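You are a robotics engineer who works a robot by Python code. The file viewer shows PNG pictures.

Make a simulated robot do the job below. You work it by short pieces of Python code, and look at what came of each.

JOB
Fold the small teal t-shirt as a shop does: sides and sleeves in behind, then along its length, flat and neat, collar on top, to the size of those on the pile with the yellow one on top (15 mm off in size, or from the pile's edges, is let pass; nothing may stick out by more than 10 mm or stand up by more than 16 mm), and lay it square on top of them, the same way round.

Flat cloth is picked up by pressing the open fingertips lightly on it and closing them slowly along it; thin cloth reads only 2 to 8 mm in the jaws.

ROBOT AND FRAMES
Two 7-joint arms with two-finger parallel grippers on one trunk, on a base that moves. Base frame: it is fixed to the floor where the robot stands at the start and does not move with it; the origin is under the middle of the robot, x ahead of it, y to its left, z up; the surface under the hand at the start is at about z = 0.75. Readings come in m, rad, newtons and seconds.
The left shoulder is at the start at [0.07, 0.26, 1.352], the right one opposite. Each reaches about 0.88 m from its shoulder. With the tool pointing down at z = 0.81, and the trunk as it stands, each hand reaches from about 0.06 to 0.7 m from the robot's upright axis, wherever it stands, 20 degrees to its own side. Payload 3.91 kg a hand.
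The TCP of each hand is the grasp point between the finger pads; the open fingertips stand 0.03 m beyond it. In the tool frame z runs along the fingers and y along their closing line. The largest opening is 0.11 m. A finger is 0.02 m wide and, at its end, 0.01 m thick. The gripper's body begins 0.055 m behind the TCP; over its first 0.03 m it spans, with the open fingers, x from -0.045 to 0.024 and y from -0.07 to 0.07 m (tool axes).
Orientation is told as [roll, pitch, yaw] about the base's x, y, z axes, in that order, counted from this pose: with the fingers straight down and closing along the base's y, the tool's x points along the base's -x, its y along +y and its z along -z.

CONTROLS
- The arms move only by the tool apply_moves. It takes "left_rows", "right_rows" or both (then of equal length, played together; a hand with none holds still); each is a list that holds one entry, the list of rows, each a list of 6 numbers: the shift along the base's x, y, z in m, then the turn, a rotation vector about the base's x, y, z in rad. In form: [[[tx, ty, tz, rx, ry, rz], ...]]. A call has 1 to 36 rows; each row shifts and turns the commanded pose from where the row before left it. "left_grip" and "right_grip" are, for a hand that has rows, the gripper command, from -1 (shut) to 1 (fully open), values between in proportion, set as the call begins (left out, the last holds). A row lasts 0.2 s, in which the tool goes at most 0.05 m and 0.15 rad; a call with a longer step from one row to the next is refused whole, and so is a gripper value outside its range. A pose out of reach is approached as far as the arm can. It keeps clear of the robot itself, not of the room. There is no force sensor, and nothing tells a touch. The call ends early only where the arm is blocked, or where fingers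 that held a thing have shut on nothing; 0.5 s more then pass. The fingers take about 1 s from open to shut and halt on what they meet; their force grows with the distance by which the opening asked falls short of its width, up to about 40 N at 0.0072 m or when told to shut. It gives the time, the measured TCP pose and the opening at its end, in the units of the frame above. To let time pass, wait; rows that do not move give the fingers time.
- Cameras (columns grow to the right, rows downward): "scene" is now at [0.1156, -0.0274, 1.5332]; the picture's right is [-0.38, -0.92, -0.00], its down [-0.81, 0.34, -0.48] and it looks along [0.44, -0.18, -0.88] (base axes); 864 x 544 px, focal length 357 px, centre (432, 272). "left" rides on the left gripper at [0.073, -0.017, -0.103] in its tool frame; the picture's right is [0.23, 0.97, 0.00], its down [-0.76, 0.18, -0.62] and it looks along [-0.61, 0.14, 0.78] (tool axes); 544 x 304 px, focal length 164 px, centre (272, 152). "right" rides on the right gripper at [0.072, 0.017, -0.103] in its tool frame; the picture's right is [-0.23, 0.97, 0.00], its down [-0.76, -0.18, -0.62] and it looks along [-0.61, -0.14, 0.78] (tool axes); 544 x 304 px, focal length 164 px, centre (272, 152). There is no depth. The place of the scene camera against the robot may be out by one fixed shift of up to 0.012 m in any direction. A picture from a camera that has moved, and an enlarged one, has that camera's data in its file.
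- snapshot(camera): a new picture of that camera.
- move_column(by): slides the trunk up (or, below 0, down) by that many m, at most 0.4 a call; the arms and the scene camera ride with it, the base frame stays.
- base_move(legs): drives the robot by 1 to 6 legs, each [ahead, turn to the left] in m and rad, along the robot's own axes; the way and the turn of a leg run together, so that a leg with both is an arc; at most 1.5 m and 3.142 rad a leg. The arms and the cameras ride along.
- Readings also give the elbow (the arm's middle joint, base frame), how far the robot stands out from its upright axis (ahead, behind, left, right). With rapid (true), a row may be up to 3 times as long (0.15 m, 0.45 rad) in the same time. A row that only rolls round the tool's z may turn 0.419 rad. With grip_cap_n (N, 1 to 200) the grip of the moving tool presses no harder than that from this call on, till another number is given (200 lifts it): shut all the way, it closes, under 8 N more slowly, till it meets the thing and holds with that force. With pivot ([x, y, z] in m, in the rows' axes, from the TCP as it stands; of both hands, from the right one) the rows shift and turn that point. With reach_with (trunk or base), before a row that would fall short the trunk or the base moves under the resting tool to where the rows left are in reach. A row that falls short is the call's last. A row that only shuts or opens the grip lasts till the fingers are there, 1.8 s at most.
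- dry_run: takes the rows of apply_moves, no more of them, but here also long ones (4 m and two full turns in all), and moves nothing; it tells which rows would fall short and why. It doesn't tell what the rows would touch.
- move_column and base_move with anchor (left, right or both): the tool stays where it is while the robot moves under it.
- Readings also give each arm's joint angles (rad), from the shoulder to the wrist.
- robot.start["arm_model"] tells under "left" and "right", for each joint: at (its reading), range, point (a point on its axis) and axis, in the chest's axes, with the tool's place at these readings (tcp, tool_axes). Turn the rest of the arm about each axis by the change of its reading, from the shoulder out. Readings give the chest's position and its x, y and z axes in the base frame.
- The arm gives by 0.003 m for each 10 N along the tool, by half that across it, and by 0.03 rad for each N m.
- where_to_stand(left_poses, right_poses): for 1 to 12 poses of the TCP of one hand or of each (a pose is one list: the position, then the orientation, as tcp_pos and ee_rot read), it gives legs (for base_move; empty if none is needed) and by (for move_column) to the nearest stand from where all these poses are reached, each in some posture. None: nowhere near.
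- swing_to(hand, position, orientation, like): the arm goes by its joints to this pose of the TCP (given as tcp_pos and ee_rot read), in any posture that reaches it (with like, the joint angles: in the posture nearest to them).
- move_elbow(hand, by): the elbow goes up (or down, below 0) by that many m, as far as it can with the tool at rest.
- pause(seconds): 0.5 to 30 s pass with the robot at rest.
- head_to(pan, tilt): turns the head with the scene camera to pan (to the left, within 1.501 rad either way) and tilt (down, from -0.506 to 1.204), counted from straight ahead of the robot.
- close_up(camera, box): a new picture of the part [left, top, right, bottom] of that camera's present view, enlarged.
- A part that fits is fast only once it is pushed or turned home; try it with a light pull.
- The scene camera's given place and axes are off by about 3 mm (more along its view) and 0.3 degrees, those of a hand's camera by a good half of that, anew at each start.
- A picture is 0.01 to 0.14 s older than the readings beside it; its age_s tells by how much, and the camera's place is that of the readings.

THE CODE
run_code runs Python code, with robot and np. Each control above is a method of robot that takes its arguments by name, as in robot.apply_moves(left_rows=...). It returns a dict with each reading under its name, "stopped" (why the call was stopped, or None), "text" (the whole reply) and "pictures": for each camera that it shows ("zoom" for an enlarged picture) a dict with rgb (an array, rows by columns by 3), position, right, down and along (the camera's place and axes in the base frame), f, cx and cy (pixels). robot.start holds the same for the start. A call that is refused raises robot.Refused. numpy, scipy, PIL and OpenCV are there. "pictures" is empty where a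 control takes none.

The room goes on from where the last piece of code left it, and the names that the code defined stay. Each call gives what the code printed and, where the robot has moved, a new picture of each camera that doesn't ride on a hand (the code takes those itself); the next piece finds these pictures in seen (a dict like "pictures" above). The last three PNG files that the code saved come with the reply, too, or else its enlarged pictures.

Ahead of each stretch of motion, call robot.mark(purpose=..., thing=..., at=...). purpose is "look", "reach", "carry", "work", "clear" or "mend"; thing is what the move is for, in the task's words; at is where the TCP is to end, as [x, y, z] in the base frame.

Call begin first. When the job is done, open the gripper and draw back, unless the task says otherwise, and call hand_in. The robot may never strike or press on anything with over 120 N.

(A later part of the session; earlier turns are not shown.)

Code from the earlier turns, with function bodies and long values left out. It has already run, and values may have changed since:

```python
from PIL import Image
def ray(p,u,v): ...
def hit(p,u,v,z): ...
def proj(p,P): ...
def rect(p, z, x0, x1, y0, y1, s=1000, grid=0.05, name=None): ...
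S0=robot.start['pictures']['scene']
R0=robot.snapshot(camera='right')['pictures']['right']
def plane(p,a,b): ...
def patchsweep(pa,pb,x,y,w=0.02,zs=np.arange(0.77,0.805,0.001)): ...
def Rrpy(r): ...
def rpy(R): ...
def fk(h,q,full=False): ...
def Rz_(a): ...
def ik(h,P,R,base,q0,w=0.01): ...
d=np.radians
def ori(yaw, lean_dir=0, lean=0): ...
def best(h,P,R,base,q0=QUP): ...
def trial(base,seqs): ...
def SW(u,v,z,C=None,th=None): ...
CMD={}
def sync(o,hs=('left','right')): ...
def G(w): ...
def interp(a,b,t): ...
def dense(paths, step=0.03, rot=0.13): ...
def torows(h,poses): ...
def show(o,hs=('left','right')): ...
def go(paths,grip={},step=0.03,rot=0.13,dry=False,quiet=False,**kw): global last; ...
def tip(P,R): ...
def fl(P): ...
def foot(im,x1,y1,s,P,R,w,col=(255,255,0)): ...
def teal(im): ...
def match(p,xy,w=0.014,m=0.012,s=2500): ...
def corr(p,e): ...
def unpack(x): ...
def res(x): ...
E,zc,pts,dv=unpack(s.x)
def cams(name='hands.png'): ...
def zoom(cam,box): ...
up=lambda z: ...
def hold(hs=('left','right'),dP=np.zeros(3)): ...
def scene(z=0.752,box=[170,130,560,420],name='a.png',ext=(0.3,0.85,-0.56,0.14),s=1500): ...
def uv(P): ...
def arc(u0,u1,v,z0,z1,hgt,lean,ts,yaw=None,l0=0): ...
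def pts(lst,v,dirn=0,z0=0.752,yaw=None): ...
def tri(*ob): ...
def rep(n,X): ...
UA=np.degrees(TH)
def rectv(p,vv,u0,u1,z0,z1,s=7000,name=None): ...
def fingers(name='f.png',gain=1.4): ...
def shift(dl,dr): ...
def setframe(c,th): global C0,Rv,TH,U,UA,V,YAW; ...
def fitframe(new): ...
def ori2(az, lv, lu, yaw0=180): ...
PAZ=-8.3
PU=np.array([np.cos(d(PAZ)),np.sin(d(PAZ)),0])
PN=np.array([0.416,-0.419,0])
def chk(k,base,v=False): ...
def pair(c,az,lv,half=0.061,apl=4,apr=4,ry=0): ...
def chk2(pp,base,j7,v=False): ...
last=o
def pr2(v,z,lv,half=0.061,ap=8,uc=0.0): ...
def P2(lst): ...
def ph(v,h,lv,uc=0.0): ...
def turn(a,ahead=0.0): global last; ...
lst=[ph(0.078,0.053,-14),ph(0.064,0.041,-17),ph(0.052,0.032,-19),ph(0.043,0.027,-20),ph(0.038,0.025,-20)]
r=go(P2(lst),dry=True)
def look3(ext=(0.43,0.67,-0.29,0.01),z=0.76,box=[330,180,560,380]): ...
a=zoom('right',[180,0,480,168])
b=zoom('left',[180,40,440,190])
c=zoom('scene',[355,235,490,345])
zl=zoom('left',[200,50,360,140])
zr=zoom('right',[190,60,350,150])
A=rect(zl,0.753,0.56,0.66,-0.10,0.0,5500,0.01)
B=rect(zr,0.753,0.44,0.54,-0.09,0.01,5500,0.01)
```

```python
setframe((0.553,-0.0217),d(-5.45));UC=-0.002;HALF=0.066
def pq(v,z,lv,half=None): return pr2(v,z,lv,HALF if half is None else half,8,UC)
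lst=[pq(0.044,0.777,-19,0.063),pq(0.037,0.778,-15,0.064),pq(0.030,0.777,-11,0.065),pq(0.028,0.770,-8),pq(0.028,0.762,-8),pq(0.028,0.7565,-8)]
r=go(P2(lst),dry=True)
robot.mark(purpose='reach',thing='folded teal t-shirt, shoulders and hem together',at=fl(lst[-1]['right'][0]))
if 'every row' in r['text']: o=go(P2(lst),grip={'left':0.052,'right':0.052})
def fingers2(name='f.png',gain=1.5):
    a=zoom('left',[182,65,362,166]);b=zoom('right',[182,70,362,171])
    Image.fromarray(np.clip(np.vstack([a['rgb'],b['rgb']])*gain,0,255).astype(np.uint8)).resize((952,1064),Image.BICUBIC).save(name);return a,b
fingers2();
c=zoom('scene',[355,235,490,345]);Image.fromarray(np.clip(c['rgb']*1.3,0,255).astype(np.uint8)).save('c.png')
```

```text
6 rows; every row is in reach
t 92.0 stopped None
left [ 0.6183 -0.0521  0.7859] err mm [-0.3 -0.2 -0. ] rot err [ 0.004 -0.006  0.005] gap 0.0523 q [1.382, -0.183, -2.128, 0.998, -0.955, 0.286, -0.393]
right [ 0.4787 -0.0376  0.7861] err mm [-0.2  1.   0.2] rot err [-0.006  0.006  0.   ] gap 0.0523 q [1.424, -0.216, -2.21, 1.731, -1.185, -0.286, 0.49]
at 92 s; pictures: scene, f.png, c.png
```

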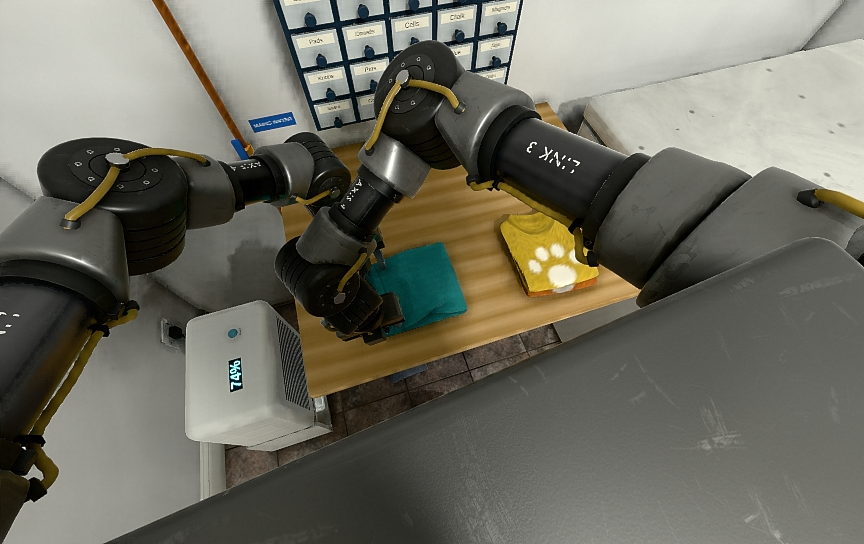

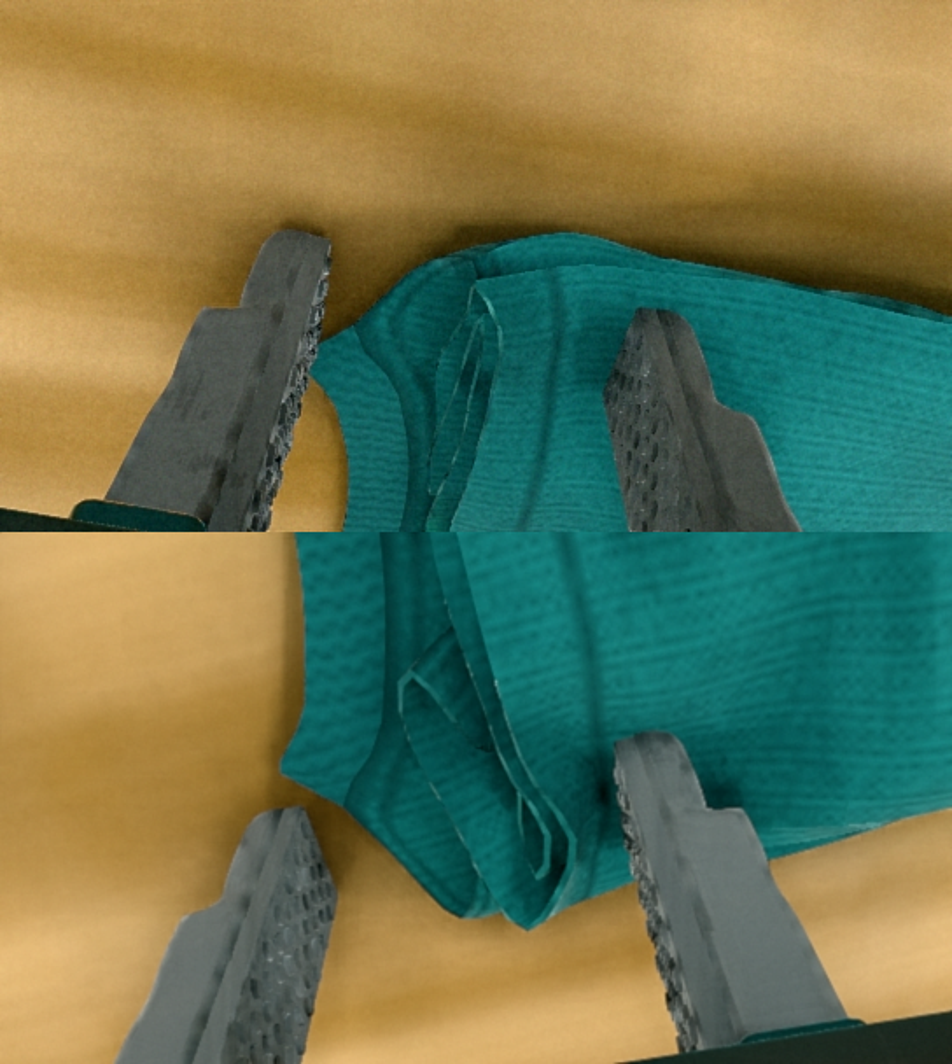

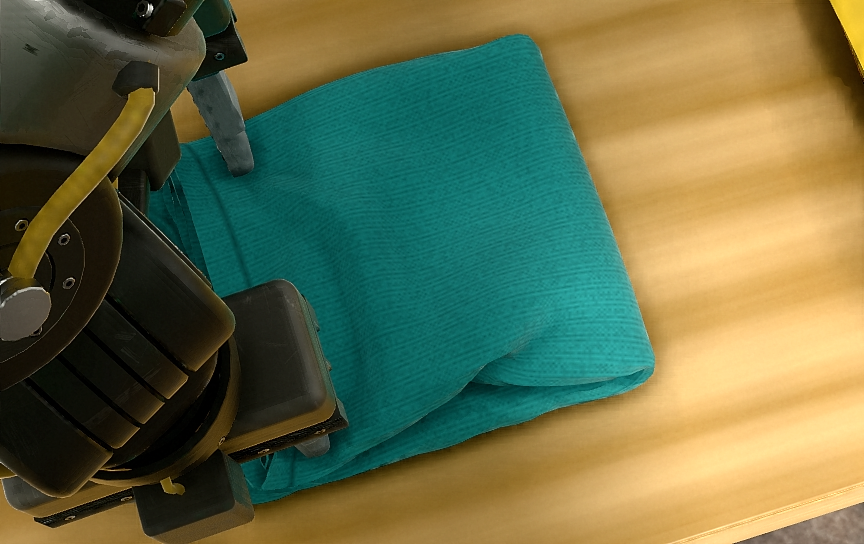

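```python
def sweep(w,l,Iv=0.0537,Iz=0.7598): return pq(Iv-w/2*np.cos(d(l)),Iz-w/2*np.sin(d(l)),-l)
robot.mark(purpose='work',thing='folded teal t-shirt, pinch collar end',at=fl(sweep(0.009,15)['right'][0]))
for w,l in [(0.044,9.5),(0.036,11.0),(0.029,13.0)]:
    o=go(P2([sweep(w,l)]),grip={'left':w,'right':w})
fingers2();
```

```text
t 93.0 stopped None
left [ 0.6176 -0.0551  0.7859] err mm [-0.7  0.1  0.4] rot err [ 0.009 -0.008  0.005] gap 0.0442 q [1.381, -0.175, -2.117, 1.007, -0.942, 0.283, -0.394]
right [ 0.4779 -0.0411  0.7859] err mm [-0.7  0.7  0.4] rot err [-0.005  0.005  0.002] gap 0.0442 q [1.424, -0.227, -2.215, 1.724, -1.204, -0.271, 0.497]
t 93.9 stopped None
left [ 0.6168 -0.0581  0.7858] err mm [-1.2  0.3  0.3] rot err [ 0.004 -0.007  0.008] gap 0.0346 q [1.375, -0.159, -2.103, 1.019, -0.922, 0.279, -0.398]
right [ 0.4773 -0.0443  0.7863] err mm [-1.   0.8  0.8] rot err [-0.003  0.003  0.001] gap 0.0343 q [1.424, -0.236, -2.22, 1.719, -1.222, -0.258, 0.503]
t 94.7 stopped None
left [ 0.6167 -0.0601  0.7857] err mm [-1.   0.8  0.2] rot err [ 0.01  -0.004  0.009] gap 0.0273 q [1.368, -0.143, -2.091, 1.03, -0.902, 0.278, -0.407]
right [ 0.4773 -0.0466  0.7863] err mm [-0.7  1.   0.8] rot err [-0.005  0.005  0.   ] gap 0.0274 q [1.421, -0.255, -2.225, 1.696, -1.246, -0.229, 0.503]
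at 95 s; pictures: scene, f.png
```

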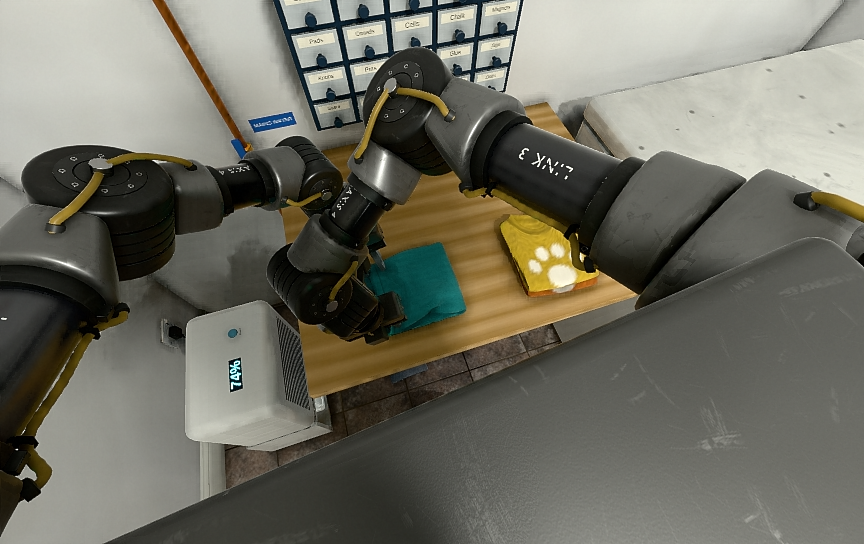

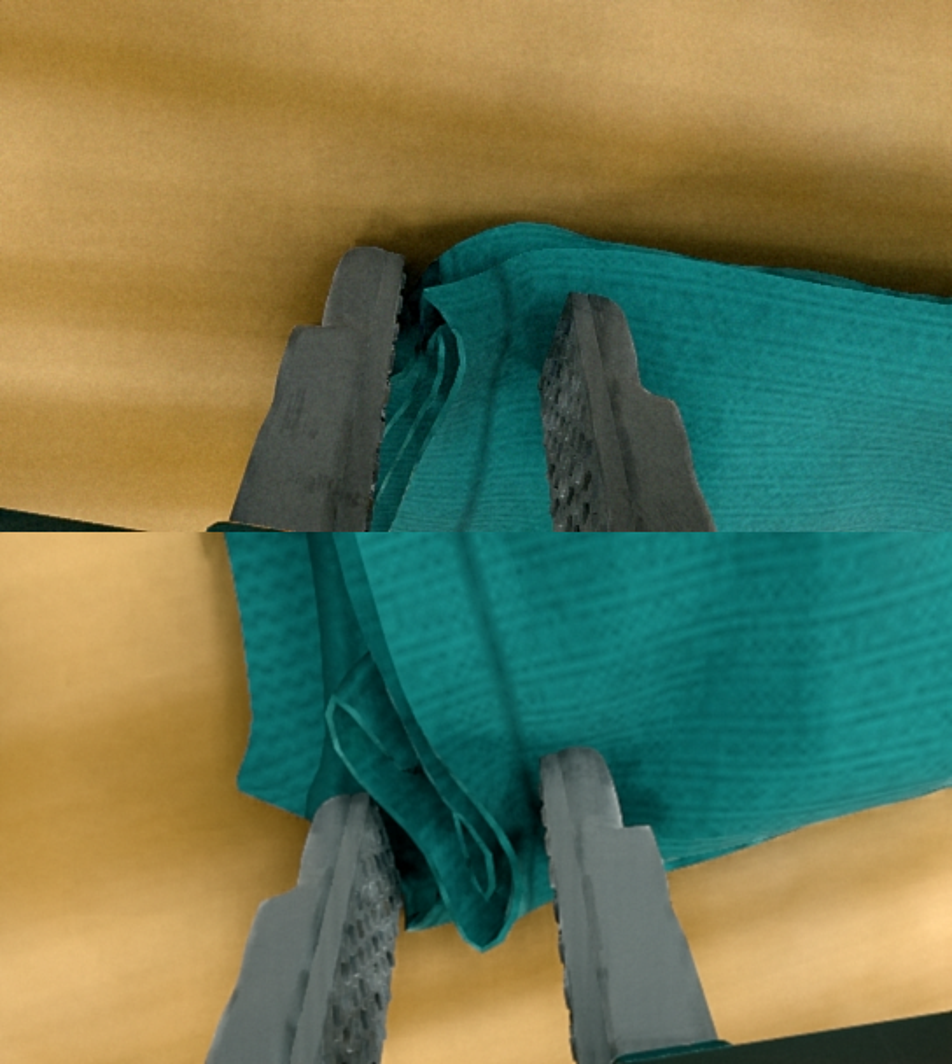

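```python
a=zoom('left',[225,100,305,160]);b=zoom('right',[215,105,305,160])
Image.fromarray(np.clip(np.vstack([a['rgb'],b['rgb']])*2.3,0,255).astype(np.uint8)).resize((952,1064),Image.BICUBIC).save('f.png')
c=zoom('scene',[350,240,420,345]);Image.fromarray(np.clip(c['rgb']*1.6,0,255).astype(np.uint8)).save('c.png')
L9,R9=cams()
```

```text
at 95 s; pictures: f.png, c.png, hands.png
```

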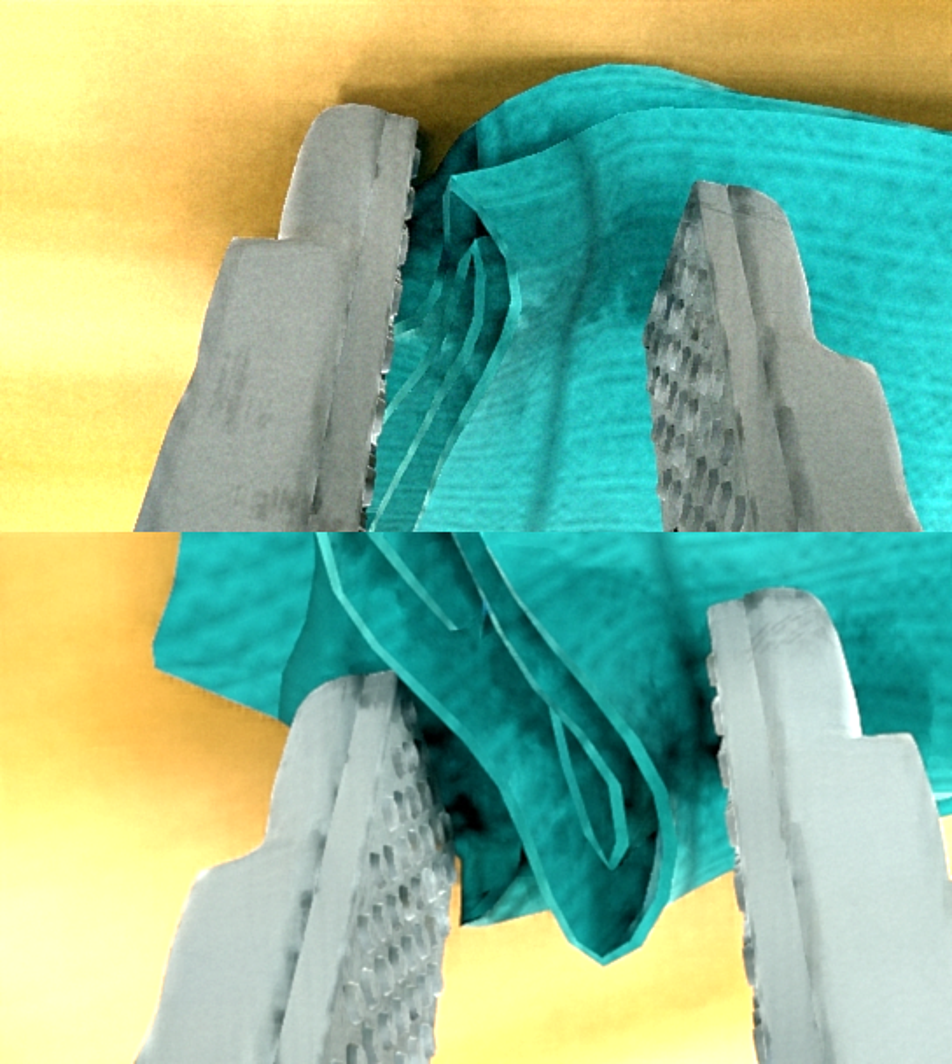

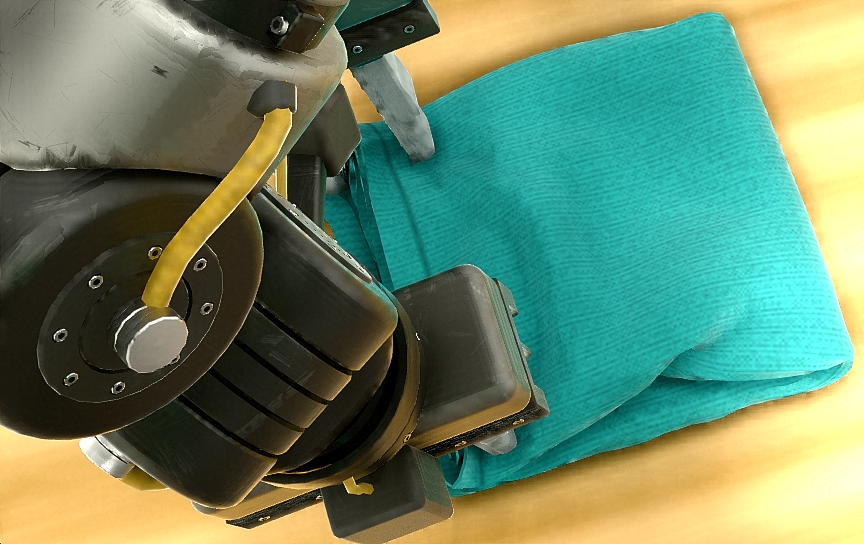

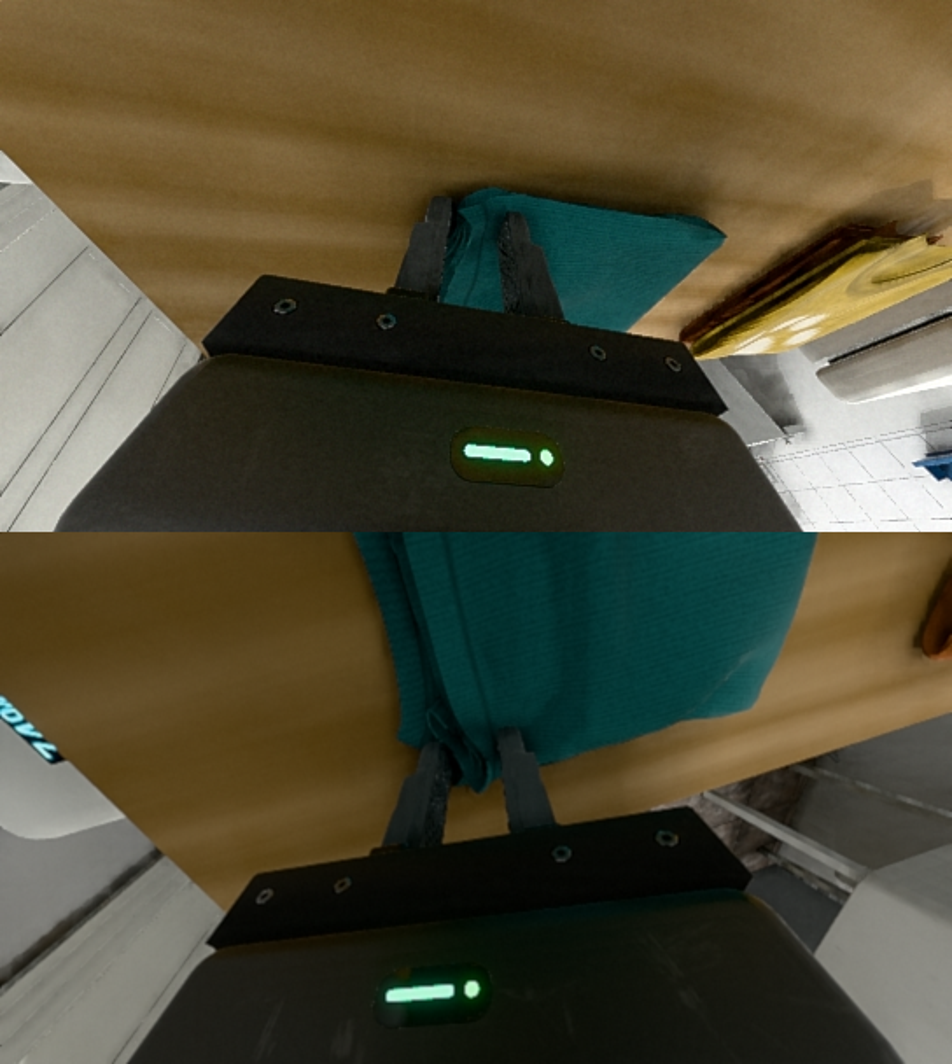

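```python
for w,l in [(0.022,13.8),(0.016,16.0)]:
    o=go(P2([sweep(w,l,Iz=0.7595)]),grip={'left':w,'right':w})
def fz(name='f.png',g=2.0):
    a=zoom('left',[225,95,315,155]);b=zoom('right',[215,100,315,165])
    Image.fromarray(np.clip(np.vstack([a['rgb'],b['rgb']])*g,0,255).astype(np.uint8)).resize((952,1064),Image.BICUBIC).save(name)
fz()
```

```text
t 95.4 stopped None
left [ 0.6164 -0.0635  0.7859] err mm [-1.1  0.4  0.2] rot err [ 0.005 -0.007  0.007] gap 0.0205 q [1.365, -0.136, -2.082, 1.037, -0.888, 0.274, -0.408]
right [ 0.4776 -0.0493  0.7864] err mm [-0.1  1.3  0.7] rot err [0.001 0.007 0.001] gap 0.0205 q [1.422, -0.253, -2.227, 1.696, -1.251, -0.223, 0.501]
t 96.6 stopped None
left [ 0.6166 -0.0658  0.786 ] err mm [-0.7  0.   0.1] rot err [ 0.007 -0.004  0.009] gap 0.015 q [1.358, -0.117, -2.068, 1.047, -0.864, 0.276, -0.421]
right [ 0.4775 -0.0519  0.7868] err mm [-0.1  0.6  0.9] rot err [-0.006  0.008  0.   ] gap 0.0151 q [1.419, -0.279, -2.236, 1.667, -1.283, -0.187, 0.501]
at 98 s; pictures: scene, f.png
```

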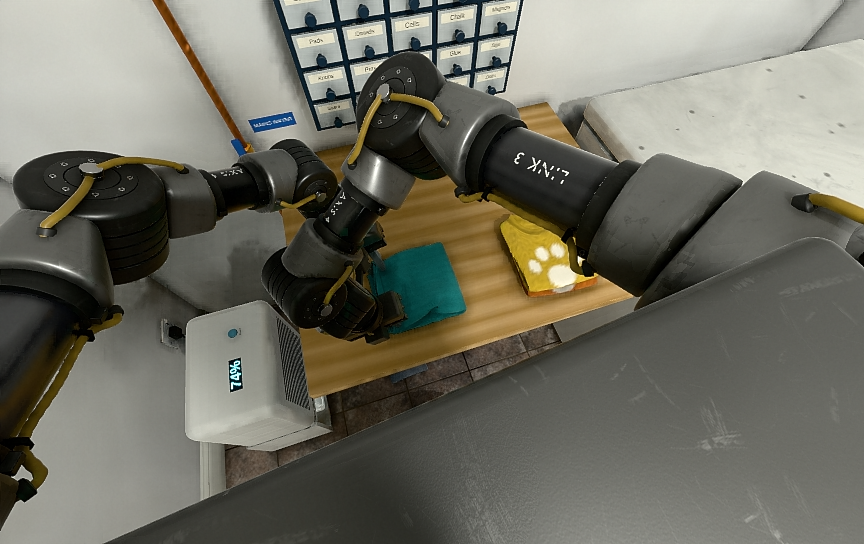

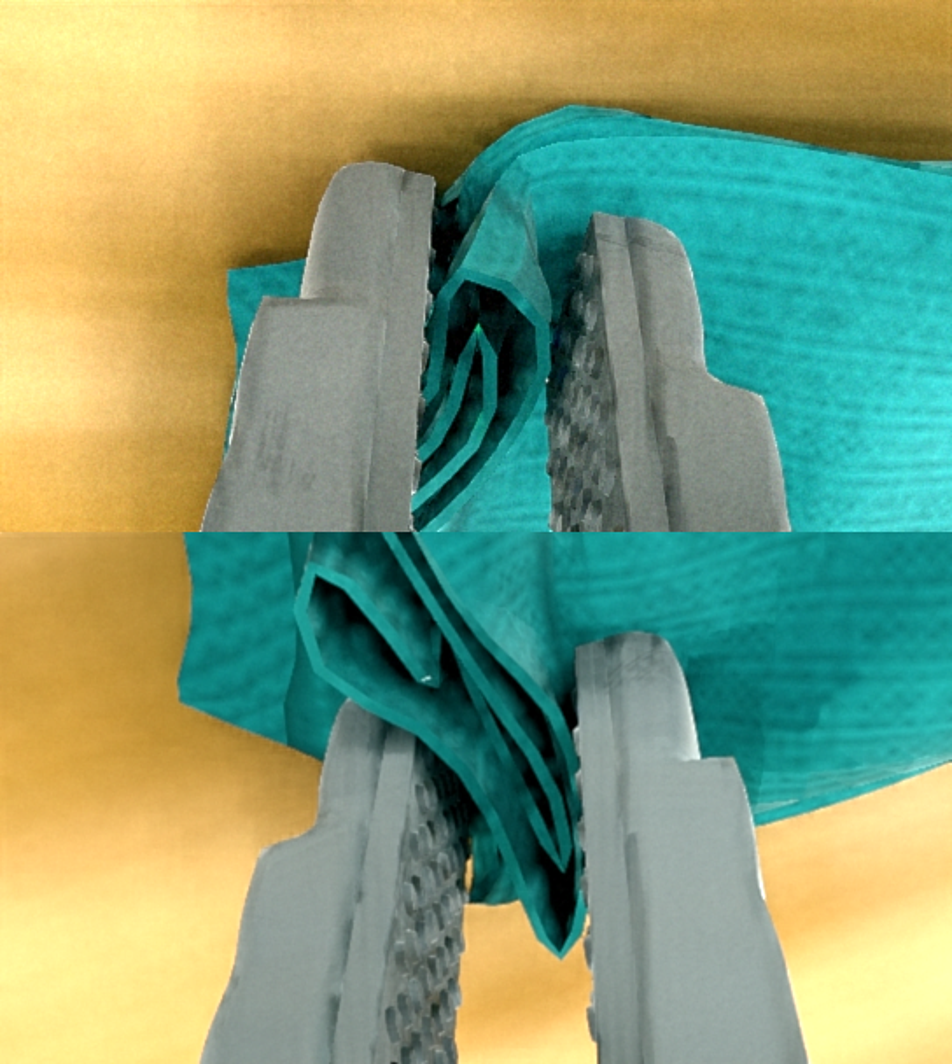

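```python
o=go(P2([sweep(0.009,16.5,Iz=0.7590)]),grip={'left':0.0,'right':0.0})
fz('f1.png')
gaps=(o['left_finger_gap'],o['right_finger_gap']);print(gaps)
if min(gaps)>0.0055:
    robot.mark(purpose='carry',thing='folded teal t-shirt, turn over onto the pile',at=[0.57,-0.44,0.83])
    lst=[pq(0.050,0.766,-15),pq(0.052,0.778,-13),pq(0.055,0.792,-10)]
    o=go(P2(lst))
    fingers2()
    c=zoom('scene',[345,230,490,350]);Image.fromarray(np.clip(c['rgb']*1.3,0,255).astype(np.uint8)).save('c.png')
```

```text
t 99.5 stopped None
left [ 0.6158 -0.0685  0.7867] err mm [-1.2  0.4  0.5] rot err [ 0.003 -0.     0.009] gap 0.0081 q [1.354, -0.119, -2.063, 1.04, -0.859, 0.284, -0.424]
right [ 0.4764 -0.0547  0.7878] err mm [-0.9  0.9  1.6] rot err [-0.008  0.005 -0.001] gap 0.0072 q [1.419, -0.278, -2.238, 1.674, -1.29, -0.187, 0.508]
(0.0081, 0.0072)
t 101.6 stopped None
left [ 0.6149 -0.0787  0.8213] err mm [-1.2 -0.9  0. ] rot err [ 0.003 -0.004  0.009] gap 0.0069 q [1.435, -0.194, -2.063, 1.045, -0.984, 0.295, -0.349]
right [ 0.4758 -0.064   0.8213] err mm [-0.6  0.5  0. ] rot err [-0.005  0.002  0.   ] gap 0.0068 q [1.506, -0.178, -2.183, 1.874, -1.241, -0.255, 0.576]
at 102 s; pictures: scene, f1.png, f.png, c.png
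```

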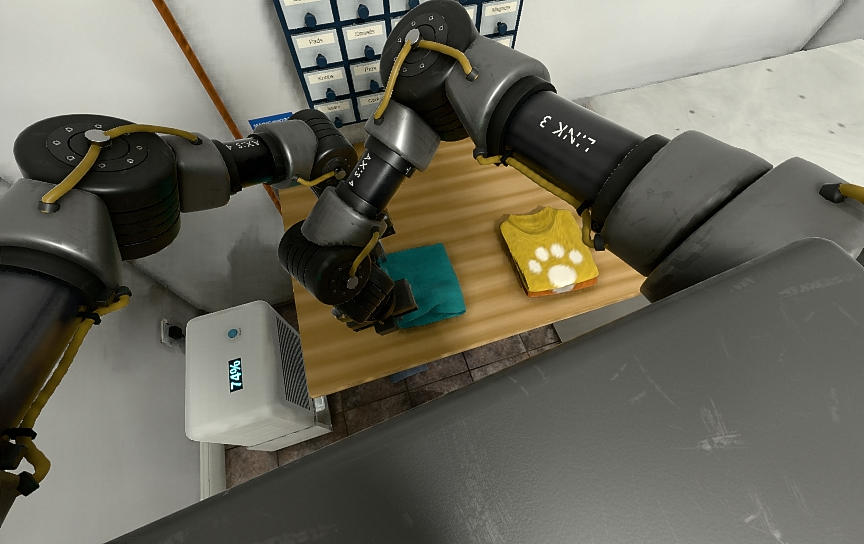

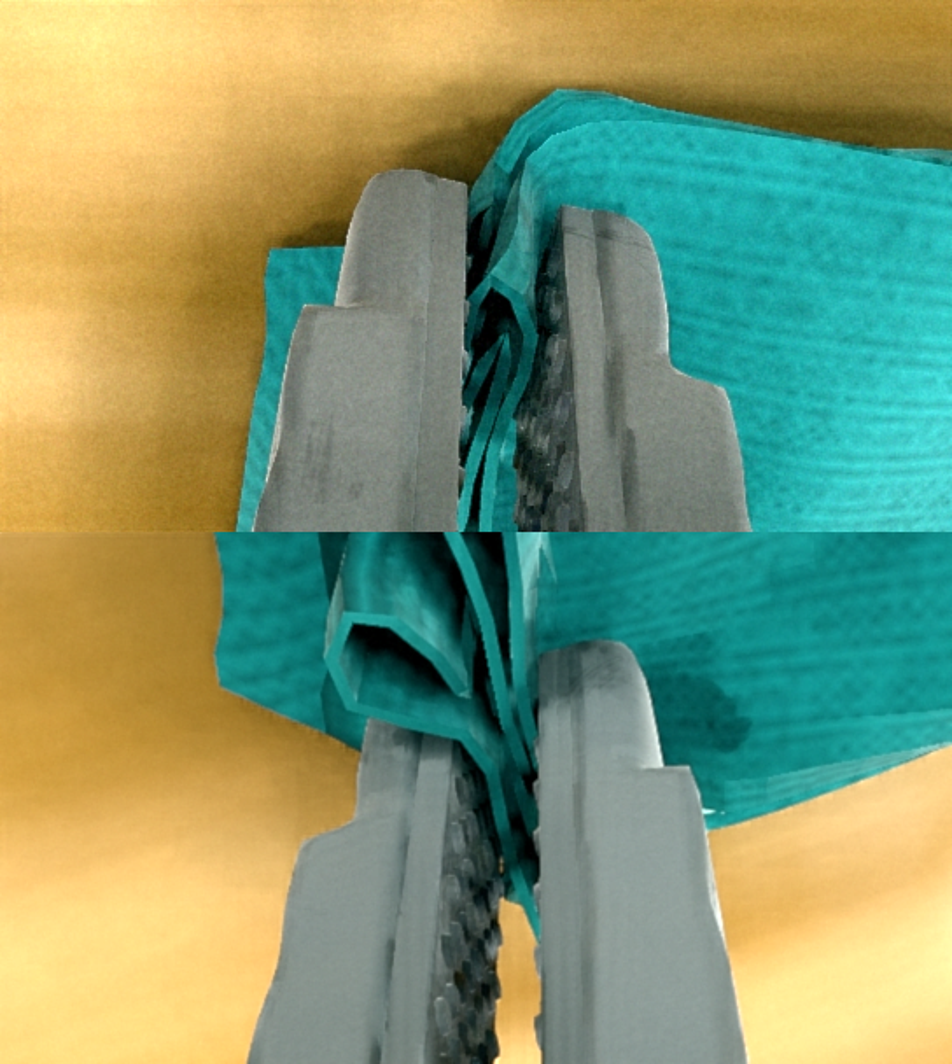

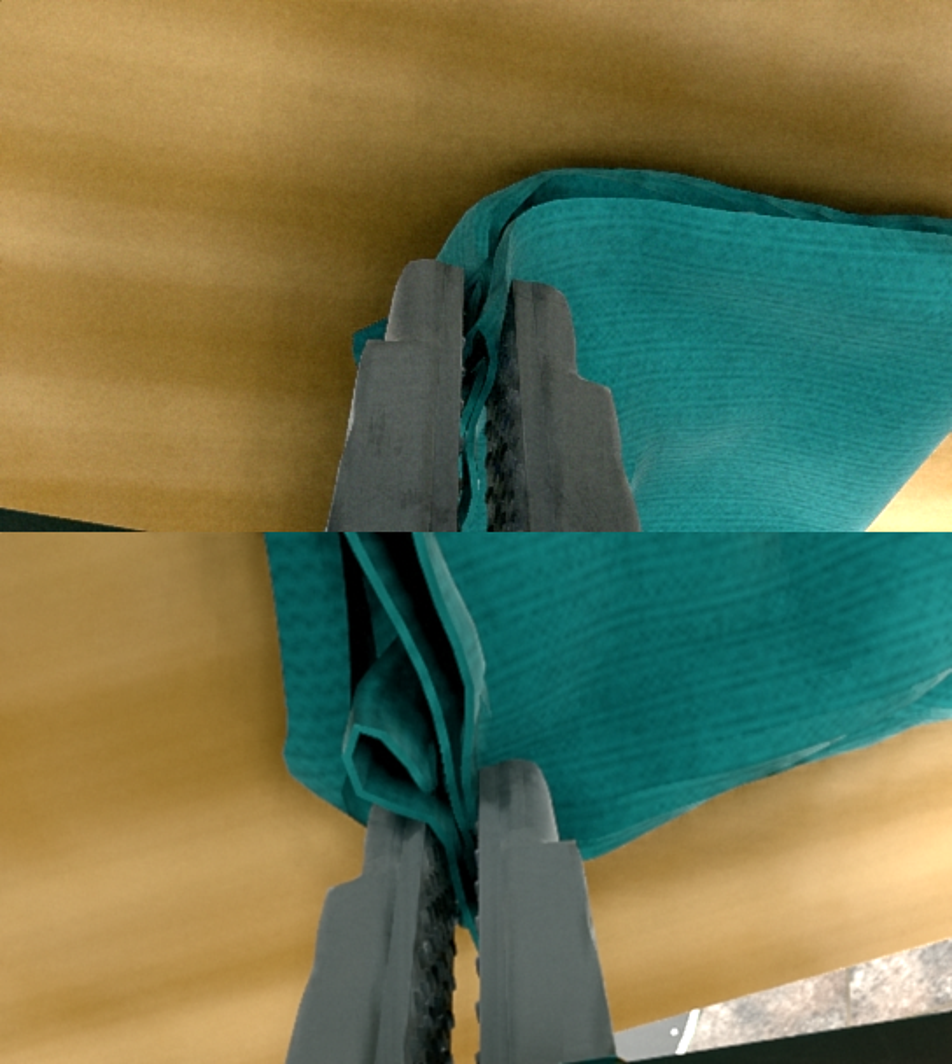

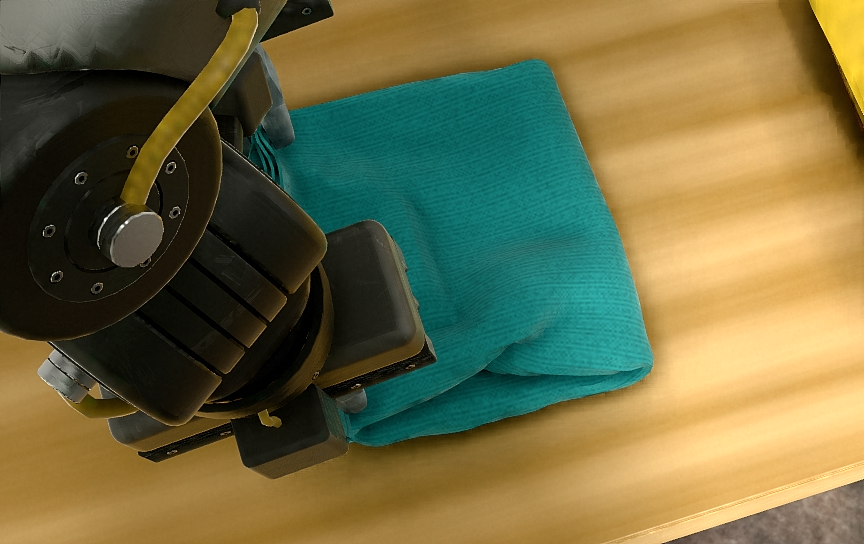

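```python
PV=np.array([np.sin(d(PAZ)),-np.cos(d(PAZ)),0])
def pp(s,z,lv,t=0.0,az=PAZ+90): return pair(PN+s*PU+t*PV+up(z),az,lv,HALF,8,8,180)
for b in [(0.16,-0.033,-0.62),(0.16,-0.06,-0.7),(0.16,-0.06,-0.6),(0.16,-0.085,-0.62),(0.16,-0.085,-0.55),(0.16,-0.13,-0.55),(0.16,-0.13,-0.48)]:
    for z in (1.25,1.19):
        f=lambda *a:chk2(pp(*a),b+(z,),(1.8,-2.2))
        print(b,z,'E',f(0.0,0.96,5),'F15',f(0.146,0.815,15),'F25',f(0.146,0.815,25),'F35',f(0.146,0.815,35),'G',f(0.19,0.85,20))
```

```text
(0.16, -0.033, -0.62) 1.25 E [0.23][0.41] F15 [0.33][0.08] F25 [0.29][X 15] F35 [0.21][X 33] G [0.29][X 17]
(0.16, -0.033, -0.62) 1.19 E [0.24][0.40] F15 [0.36][0.15] F25 [0.34][X 11] F35 [0.29][X 29] G [0.33][X 15]
(0.16, -0.06, -0.7) 1.25 E [0.35][0.44] F15 [0.50][0.01] F25 [0.52][X 19] F35 [0.49][X 36] G [0.48][X 21]
(0.16, -0.06, -0.7) 1.19 E [0.37][0.44] F15 [0.45][0.09] F25 [0.45][X 14] F35 [0.46][X 32] G [0.45][X 18]
(0.16, -0.06, -0.6) 1.25 E [0.25][0.43] F15 [0.39][0.23] F25 [0.36][X 10] F35 [0.28][X 27] G [0.36][X 12]
(0.16, -0.06, -0.6) 1.19 E [0.27][0.42] F15 [0.42][0.26] F25 [0.40][X  6] F35 [0.36][X 23] G [0.39][X  9]
(0.16, -0.085, -0.62) 1.25 E [0.31][0.45] F15 [0.49][0.27] F25 [0.48][X  8] F35 [0.43][X 26] G [0.47][X 10]
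(0.16, -0.085, -0.62) 1.19 E [0.34][0.43] F15 [0.45][0.30] F25 [0.45][X  4] F35 [0.46][X 22] G [0.45][X  8]
(0.16, -0.085, -0.55) 1.25 E [0.25][0.38] F15 [0.39][0.34] F25 [0.36][X  2] F35 [0.28][X 20] G [0.36][X  4]
(0.16, -0.085, -0.55) 1.19 E [0.27][0.36] F15 [0.41][0.33] F25 [0.40][0.02] F35 [0.35][X 16] G [0.39][X  2]
(0.16, -0.13, -0.55) 1.25 E [0.32][0.31] F15 [0.50][0.37] F25 [0.50][0.09] F35 [0.45][X 15] G [0.46][0.03]
(0.16, -0.13, -0.55) 1.19 E [0.35][0.28] F15 [0.45][0.37] F25 [0.45][0.17] F35 [0.45][X 11] G [0.45][0.10]
(0.16, -0.13, -0.48) 1.25 E [0.26][0.24] F15 [0.41][0.39] F25 [0.39][0.23] F35 [0.32][X  9] G [0.39][0.21]
(0.16, -0.13, -0.48) 1.19 E [0.29][0.21] F15 [0.43][0.38] F25 [0.43][0.24] F35 [0.38][X  5] G [0.42][0.22]
at 102 s; pictures: none, as the robot has not moved
```

```python
print(tri((corr(S0,E['scene']),655,255),(corr(R0,E['right']),140/2,92/2)))
for b in [(0.16,-0.16,-0.45),(0.16,-0.2,-0.42),(0.16,-0.2,-0.33),(0.155,-0.25,-0.35),(0.155,-0.25,-0.25),(0.15,-0.3,-0.2)]:
    for z in (1.25,1.30):
        f=lambda *a:chk2(pp(*a),b+(z,),(1.8,-2.2))
        print(b,z,'E',f(0.0,0.96,15),'F30',f(0.146,0.815,30),'F38',f(0.146,0.815,38),'F46',f(0.146,0.815,46),'G',f(0.185,0.835,35))
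```

```text
(array([ 0.31642467, -0.67882123,  0.81511433]), np.float64(0.0008021878462291947))
(0.16, -0.16, -0.45) 1.25 E [0.39][0.32] F30 [0.41][0.15] F38 [0.35][X  8] F46 [0.26][X 22] G [0.32][X 13]
(0.16, -0.16, -0.45) 1.3 E [0.37][0.37] F30 [0.36][0.02] F38 [0.26][X 13] F46 [0.12][X 27] G [0.23][X 18]
(0.16, -0.2, -0.42) 1.25 E [0.37][0.26] F30 [0.48][0.25] F38 [0.43][X  3] F46 [0.35][X 16] G [0.40][X  8]
(0.16, -0.2, -0.42) 1.3 E [0.42][0.31] F30 [0.44][0.20] F38 [0.36][X  8] F46 [0.25][X 21] G [0.34][X 12]
(0.16, -0.2, -0.33) 1.25 E [0.35][0.17] F30 [0.34][0.31] F38 [0.26][0.11] F46 [0.17][X  9] G [0.22][0.01]
(0.16, -0.2, -0.33) 1.3 E [0.34][0.22] F30 [0.28][0.30] F38 [0.17][0.01] F46 [0.02][X 14] G [0.15][X  4]
(0.155, -0.25, -0.35) 1.25 E [0.27][0.19] F30 [0.48][0.33] F38 [0.45][0.13] F46 [0.37][X  9] G [0.43][0.01]
(0.155, -0.25, -0.35) 1.3 E [0.33][0.24] F30 [0.46][0.31] F38 [0.40][0.01] F46 [0.27][X 14] G [0.37][X  5]
(0.155, -0.25, -0.25) 1.25 E [0.37][0.09] F30 [0.35][0.37] F38 [0.27][0.26] F46 [0.17][0.01] G [0.23][0.20]
(0.155, -0.25, -0.25) 1.3 E [0.38][0.15] F30 [0.30][0.37] F38 [0.19][0.22] F46 [0.01][X  6] G [0.15][0.12]
(0.15, -0.3, -0.2) 1.25 E [0.27][0.08] F30 [0.41][0.41] F38 [0.33][0.33] F46 [0.22][0.12] G [0.29][0.28]
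(0.15, -0.3, -0.2) 1.3 E [0.32][0.14] F30 [0.36][0.41] F38 [0.26][0.30] F46 [0.04][0.01] G [0.22][0.24]
at 102 s; pictures: none, as the robot has not moved
```

```python
lst=[pq(0.060,0.812,-8),pq(0.067,0.838,-6),pq(0.073,0.865,-5),pq(0.077,0.89,-5),pq(0.078,0.915,-5),pq(0.076,0.94,-5),pq(0.073,0.958,-5),pq(0.072,0.965,-5)]
r=go(P2(lst),dry=True)
if 'every row' in r['text']:
    o=go(P2(lst))
    a,b=fingers2()
    L9,R9=cams()
    c=zoom('scene',[280,200,480,380]);Image.fromarray(np.clip(c['rgb']*1.3,0,255).astype(np.uint8)).save('c.png')
```

```text
8 rows; every row is in reach
t 104.6 stopped None
left [ 0.6137 -0.0968  0.9934] err mm [-0.6  0.5 -1.2] rot err [ 0.005 -0.006  0.004] gap 0.0069 q [1.765, -0.234, -1.918, 1.176, -1.223, 0.473, -0.223]
right [ 0.474  -0.0829  0.9942] err mm [-0.6  1.  -0.4] rot err [-0.003  0.003  0.002] gap 0.0068 q [1.937, -0.026, -1.955, 2.264, -1.199, 0.007, 0.744]
at 106 s; pictures: scene, f.png, hands.png, c.png
```

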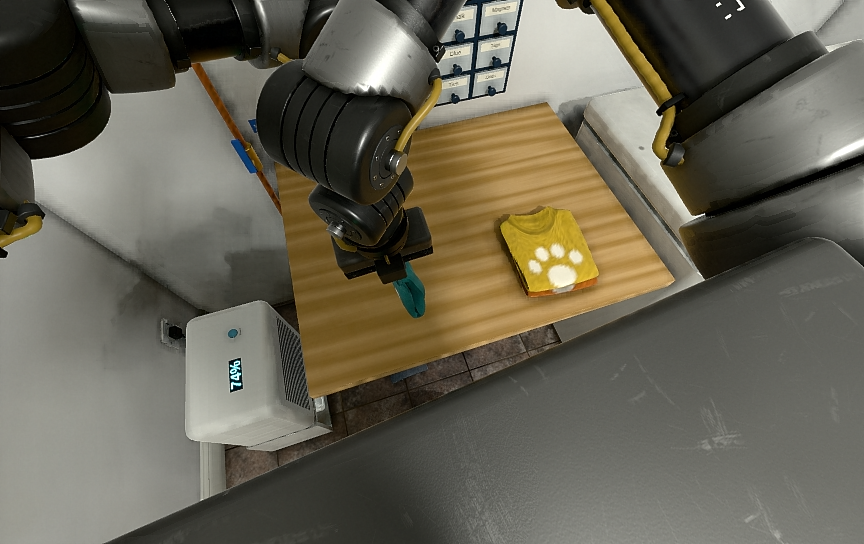

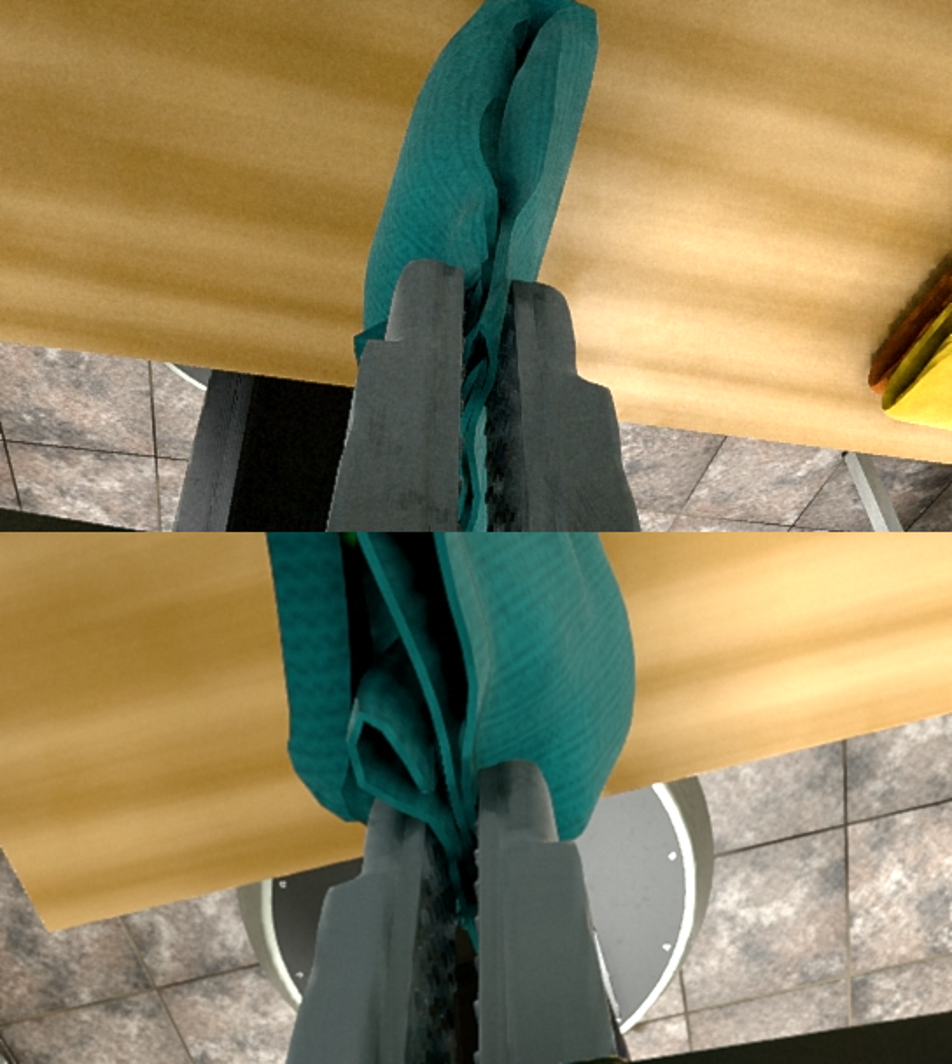

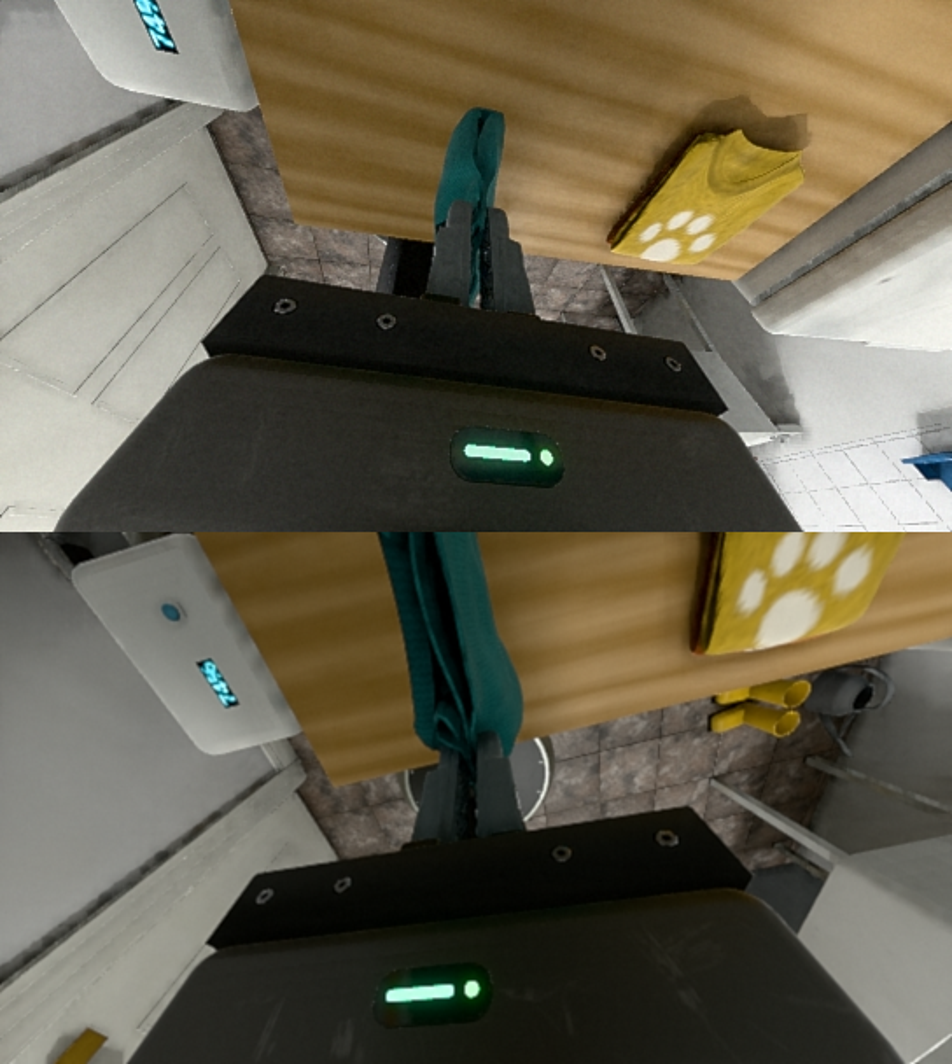

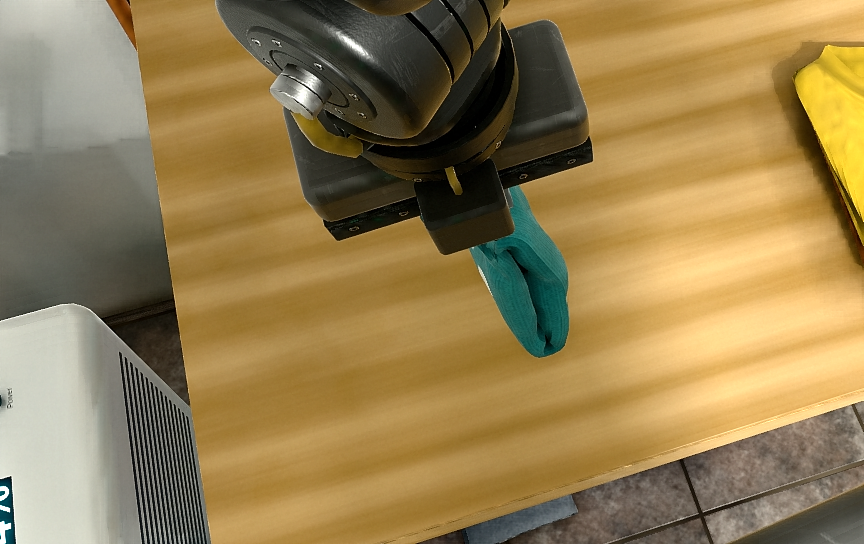

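```python
c0=SW(UC,0.072,0.965);c1=np.array([0.106+0.35,-0.016-0.085,0.975]);az0=UA;az1=101.0
lst=[]
n=18
for i in range(1,n+1):
    t=i/n;s=0.5*t+0.5*(1-np.cos(np.pi*t))/2
    lst.append(pair(c0+(c1-c0)*s**1.5,az0+(az1-az0)*s,-5+15*s,HALF,8,8,180))
r=go(P2(lst),dry=True,rot=0.148)
if 'every row' in r['text']:
    o=go(P2(lst),rot=0.148)
    L9,R9=cams()
```

```text
18 rows; every row is in reach
t 109.7 stopped None
left [ 0.4466 -0.0309  1.0034] err mm [-1.1  0.2 -0.9] rot err [0.007 0.007 0.003] gap 0.0046 q [1.703, 0.059, -1.67, 2.105, -1.21, 0.124, 2.271]
right [ 0.4738 -0.1678  1.004 ] err mm [-0.7  1.1 -0.3] rot err [-0.001 -0.     0.   ] gap 0.0064 q [1.868, 0.469, -1.93, 2.271, -1.091, 0.232, -1.534]
at 111 s; pictures: scene, hands.png
```

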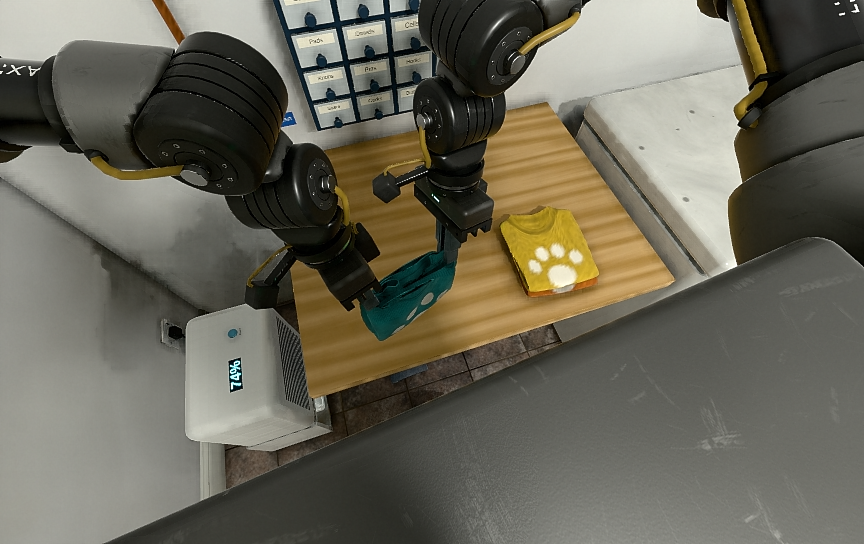

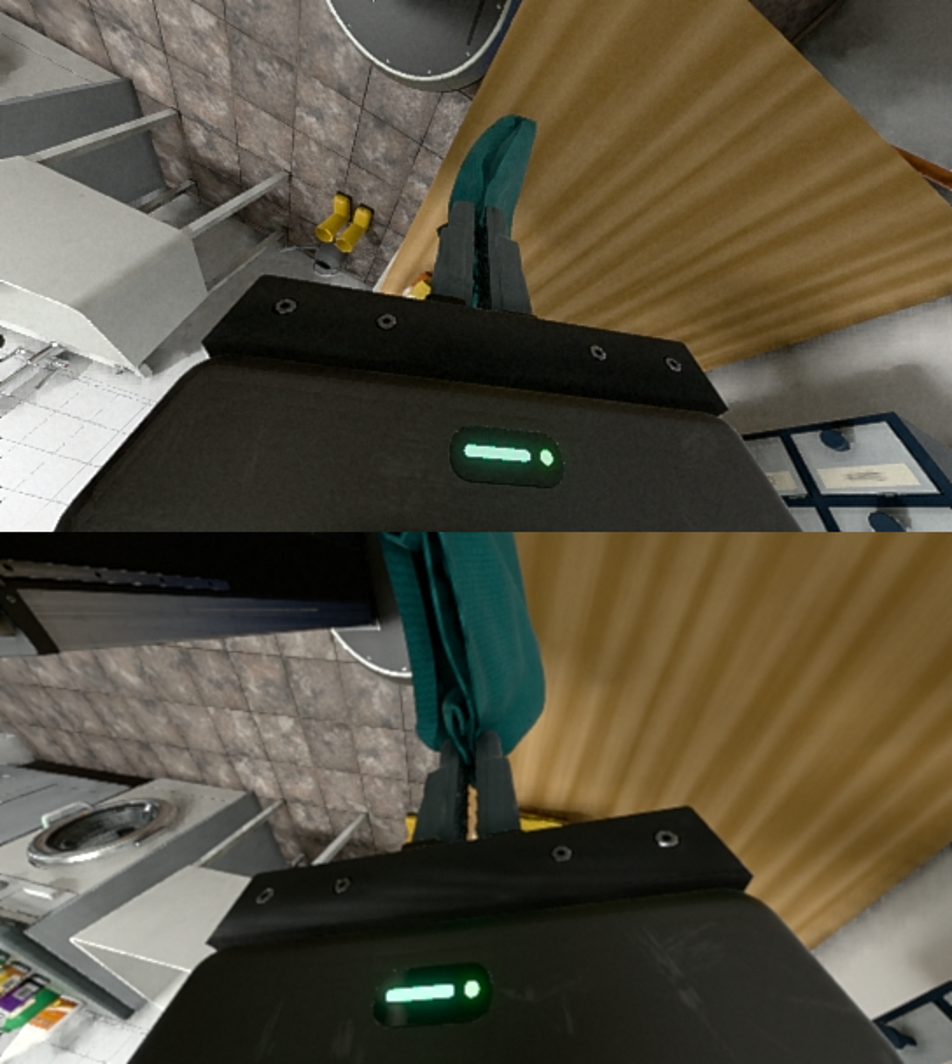

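```python
a,b=fingers2()
c=zoom('scene',[335,230,475,350]);Image.fromarray(np.clip(c['rgb']*1.5,0,255).astype(np.uint8)).save('c.png')
e=zoom('right',[180,0,340,90]);Image.fromarray(np.clip(e['rgb']*1.8,0,255).astype(np.uint8)).resize((1088,608),Image.BICUBIC).save('e.png')
```

```text
at 117 s; pictures: f.png, c.png, e.png
```

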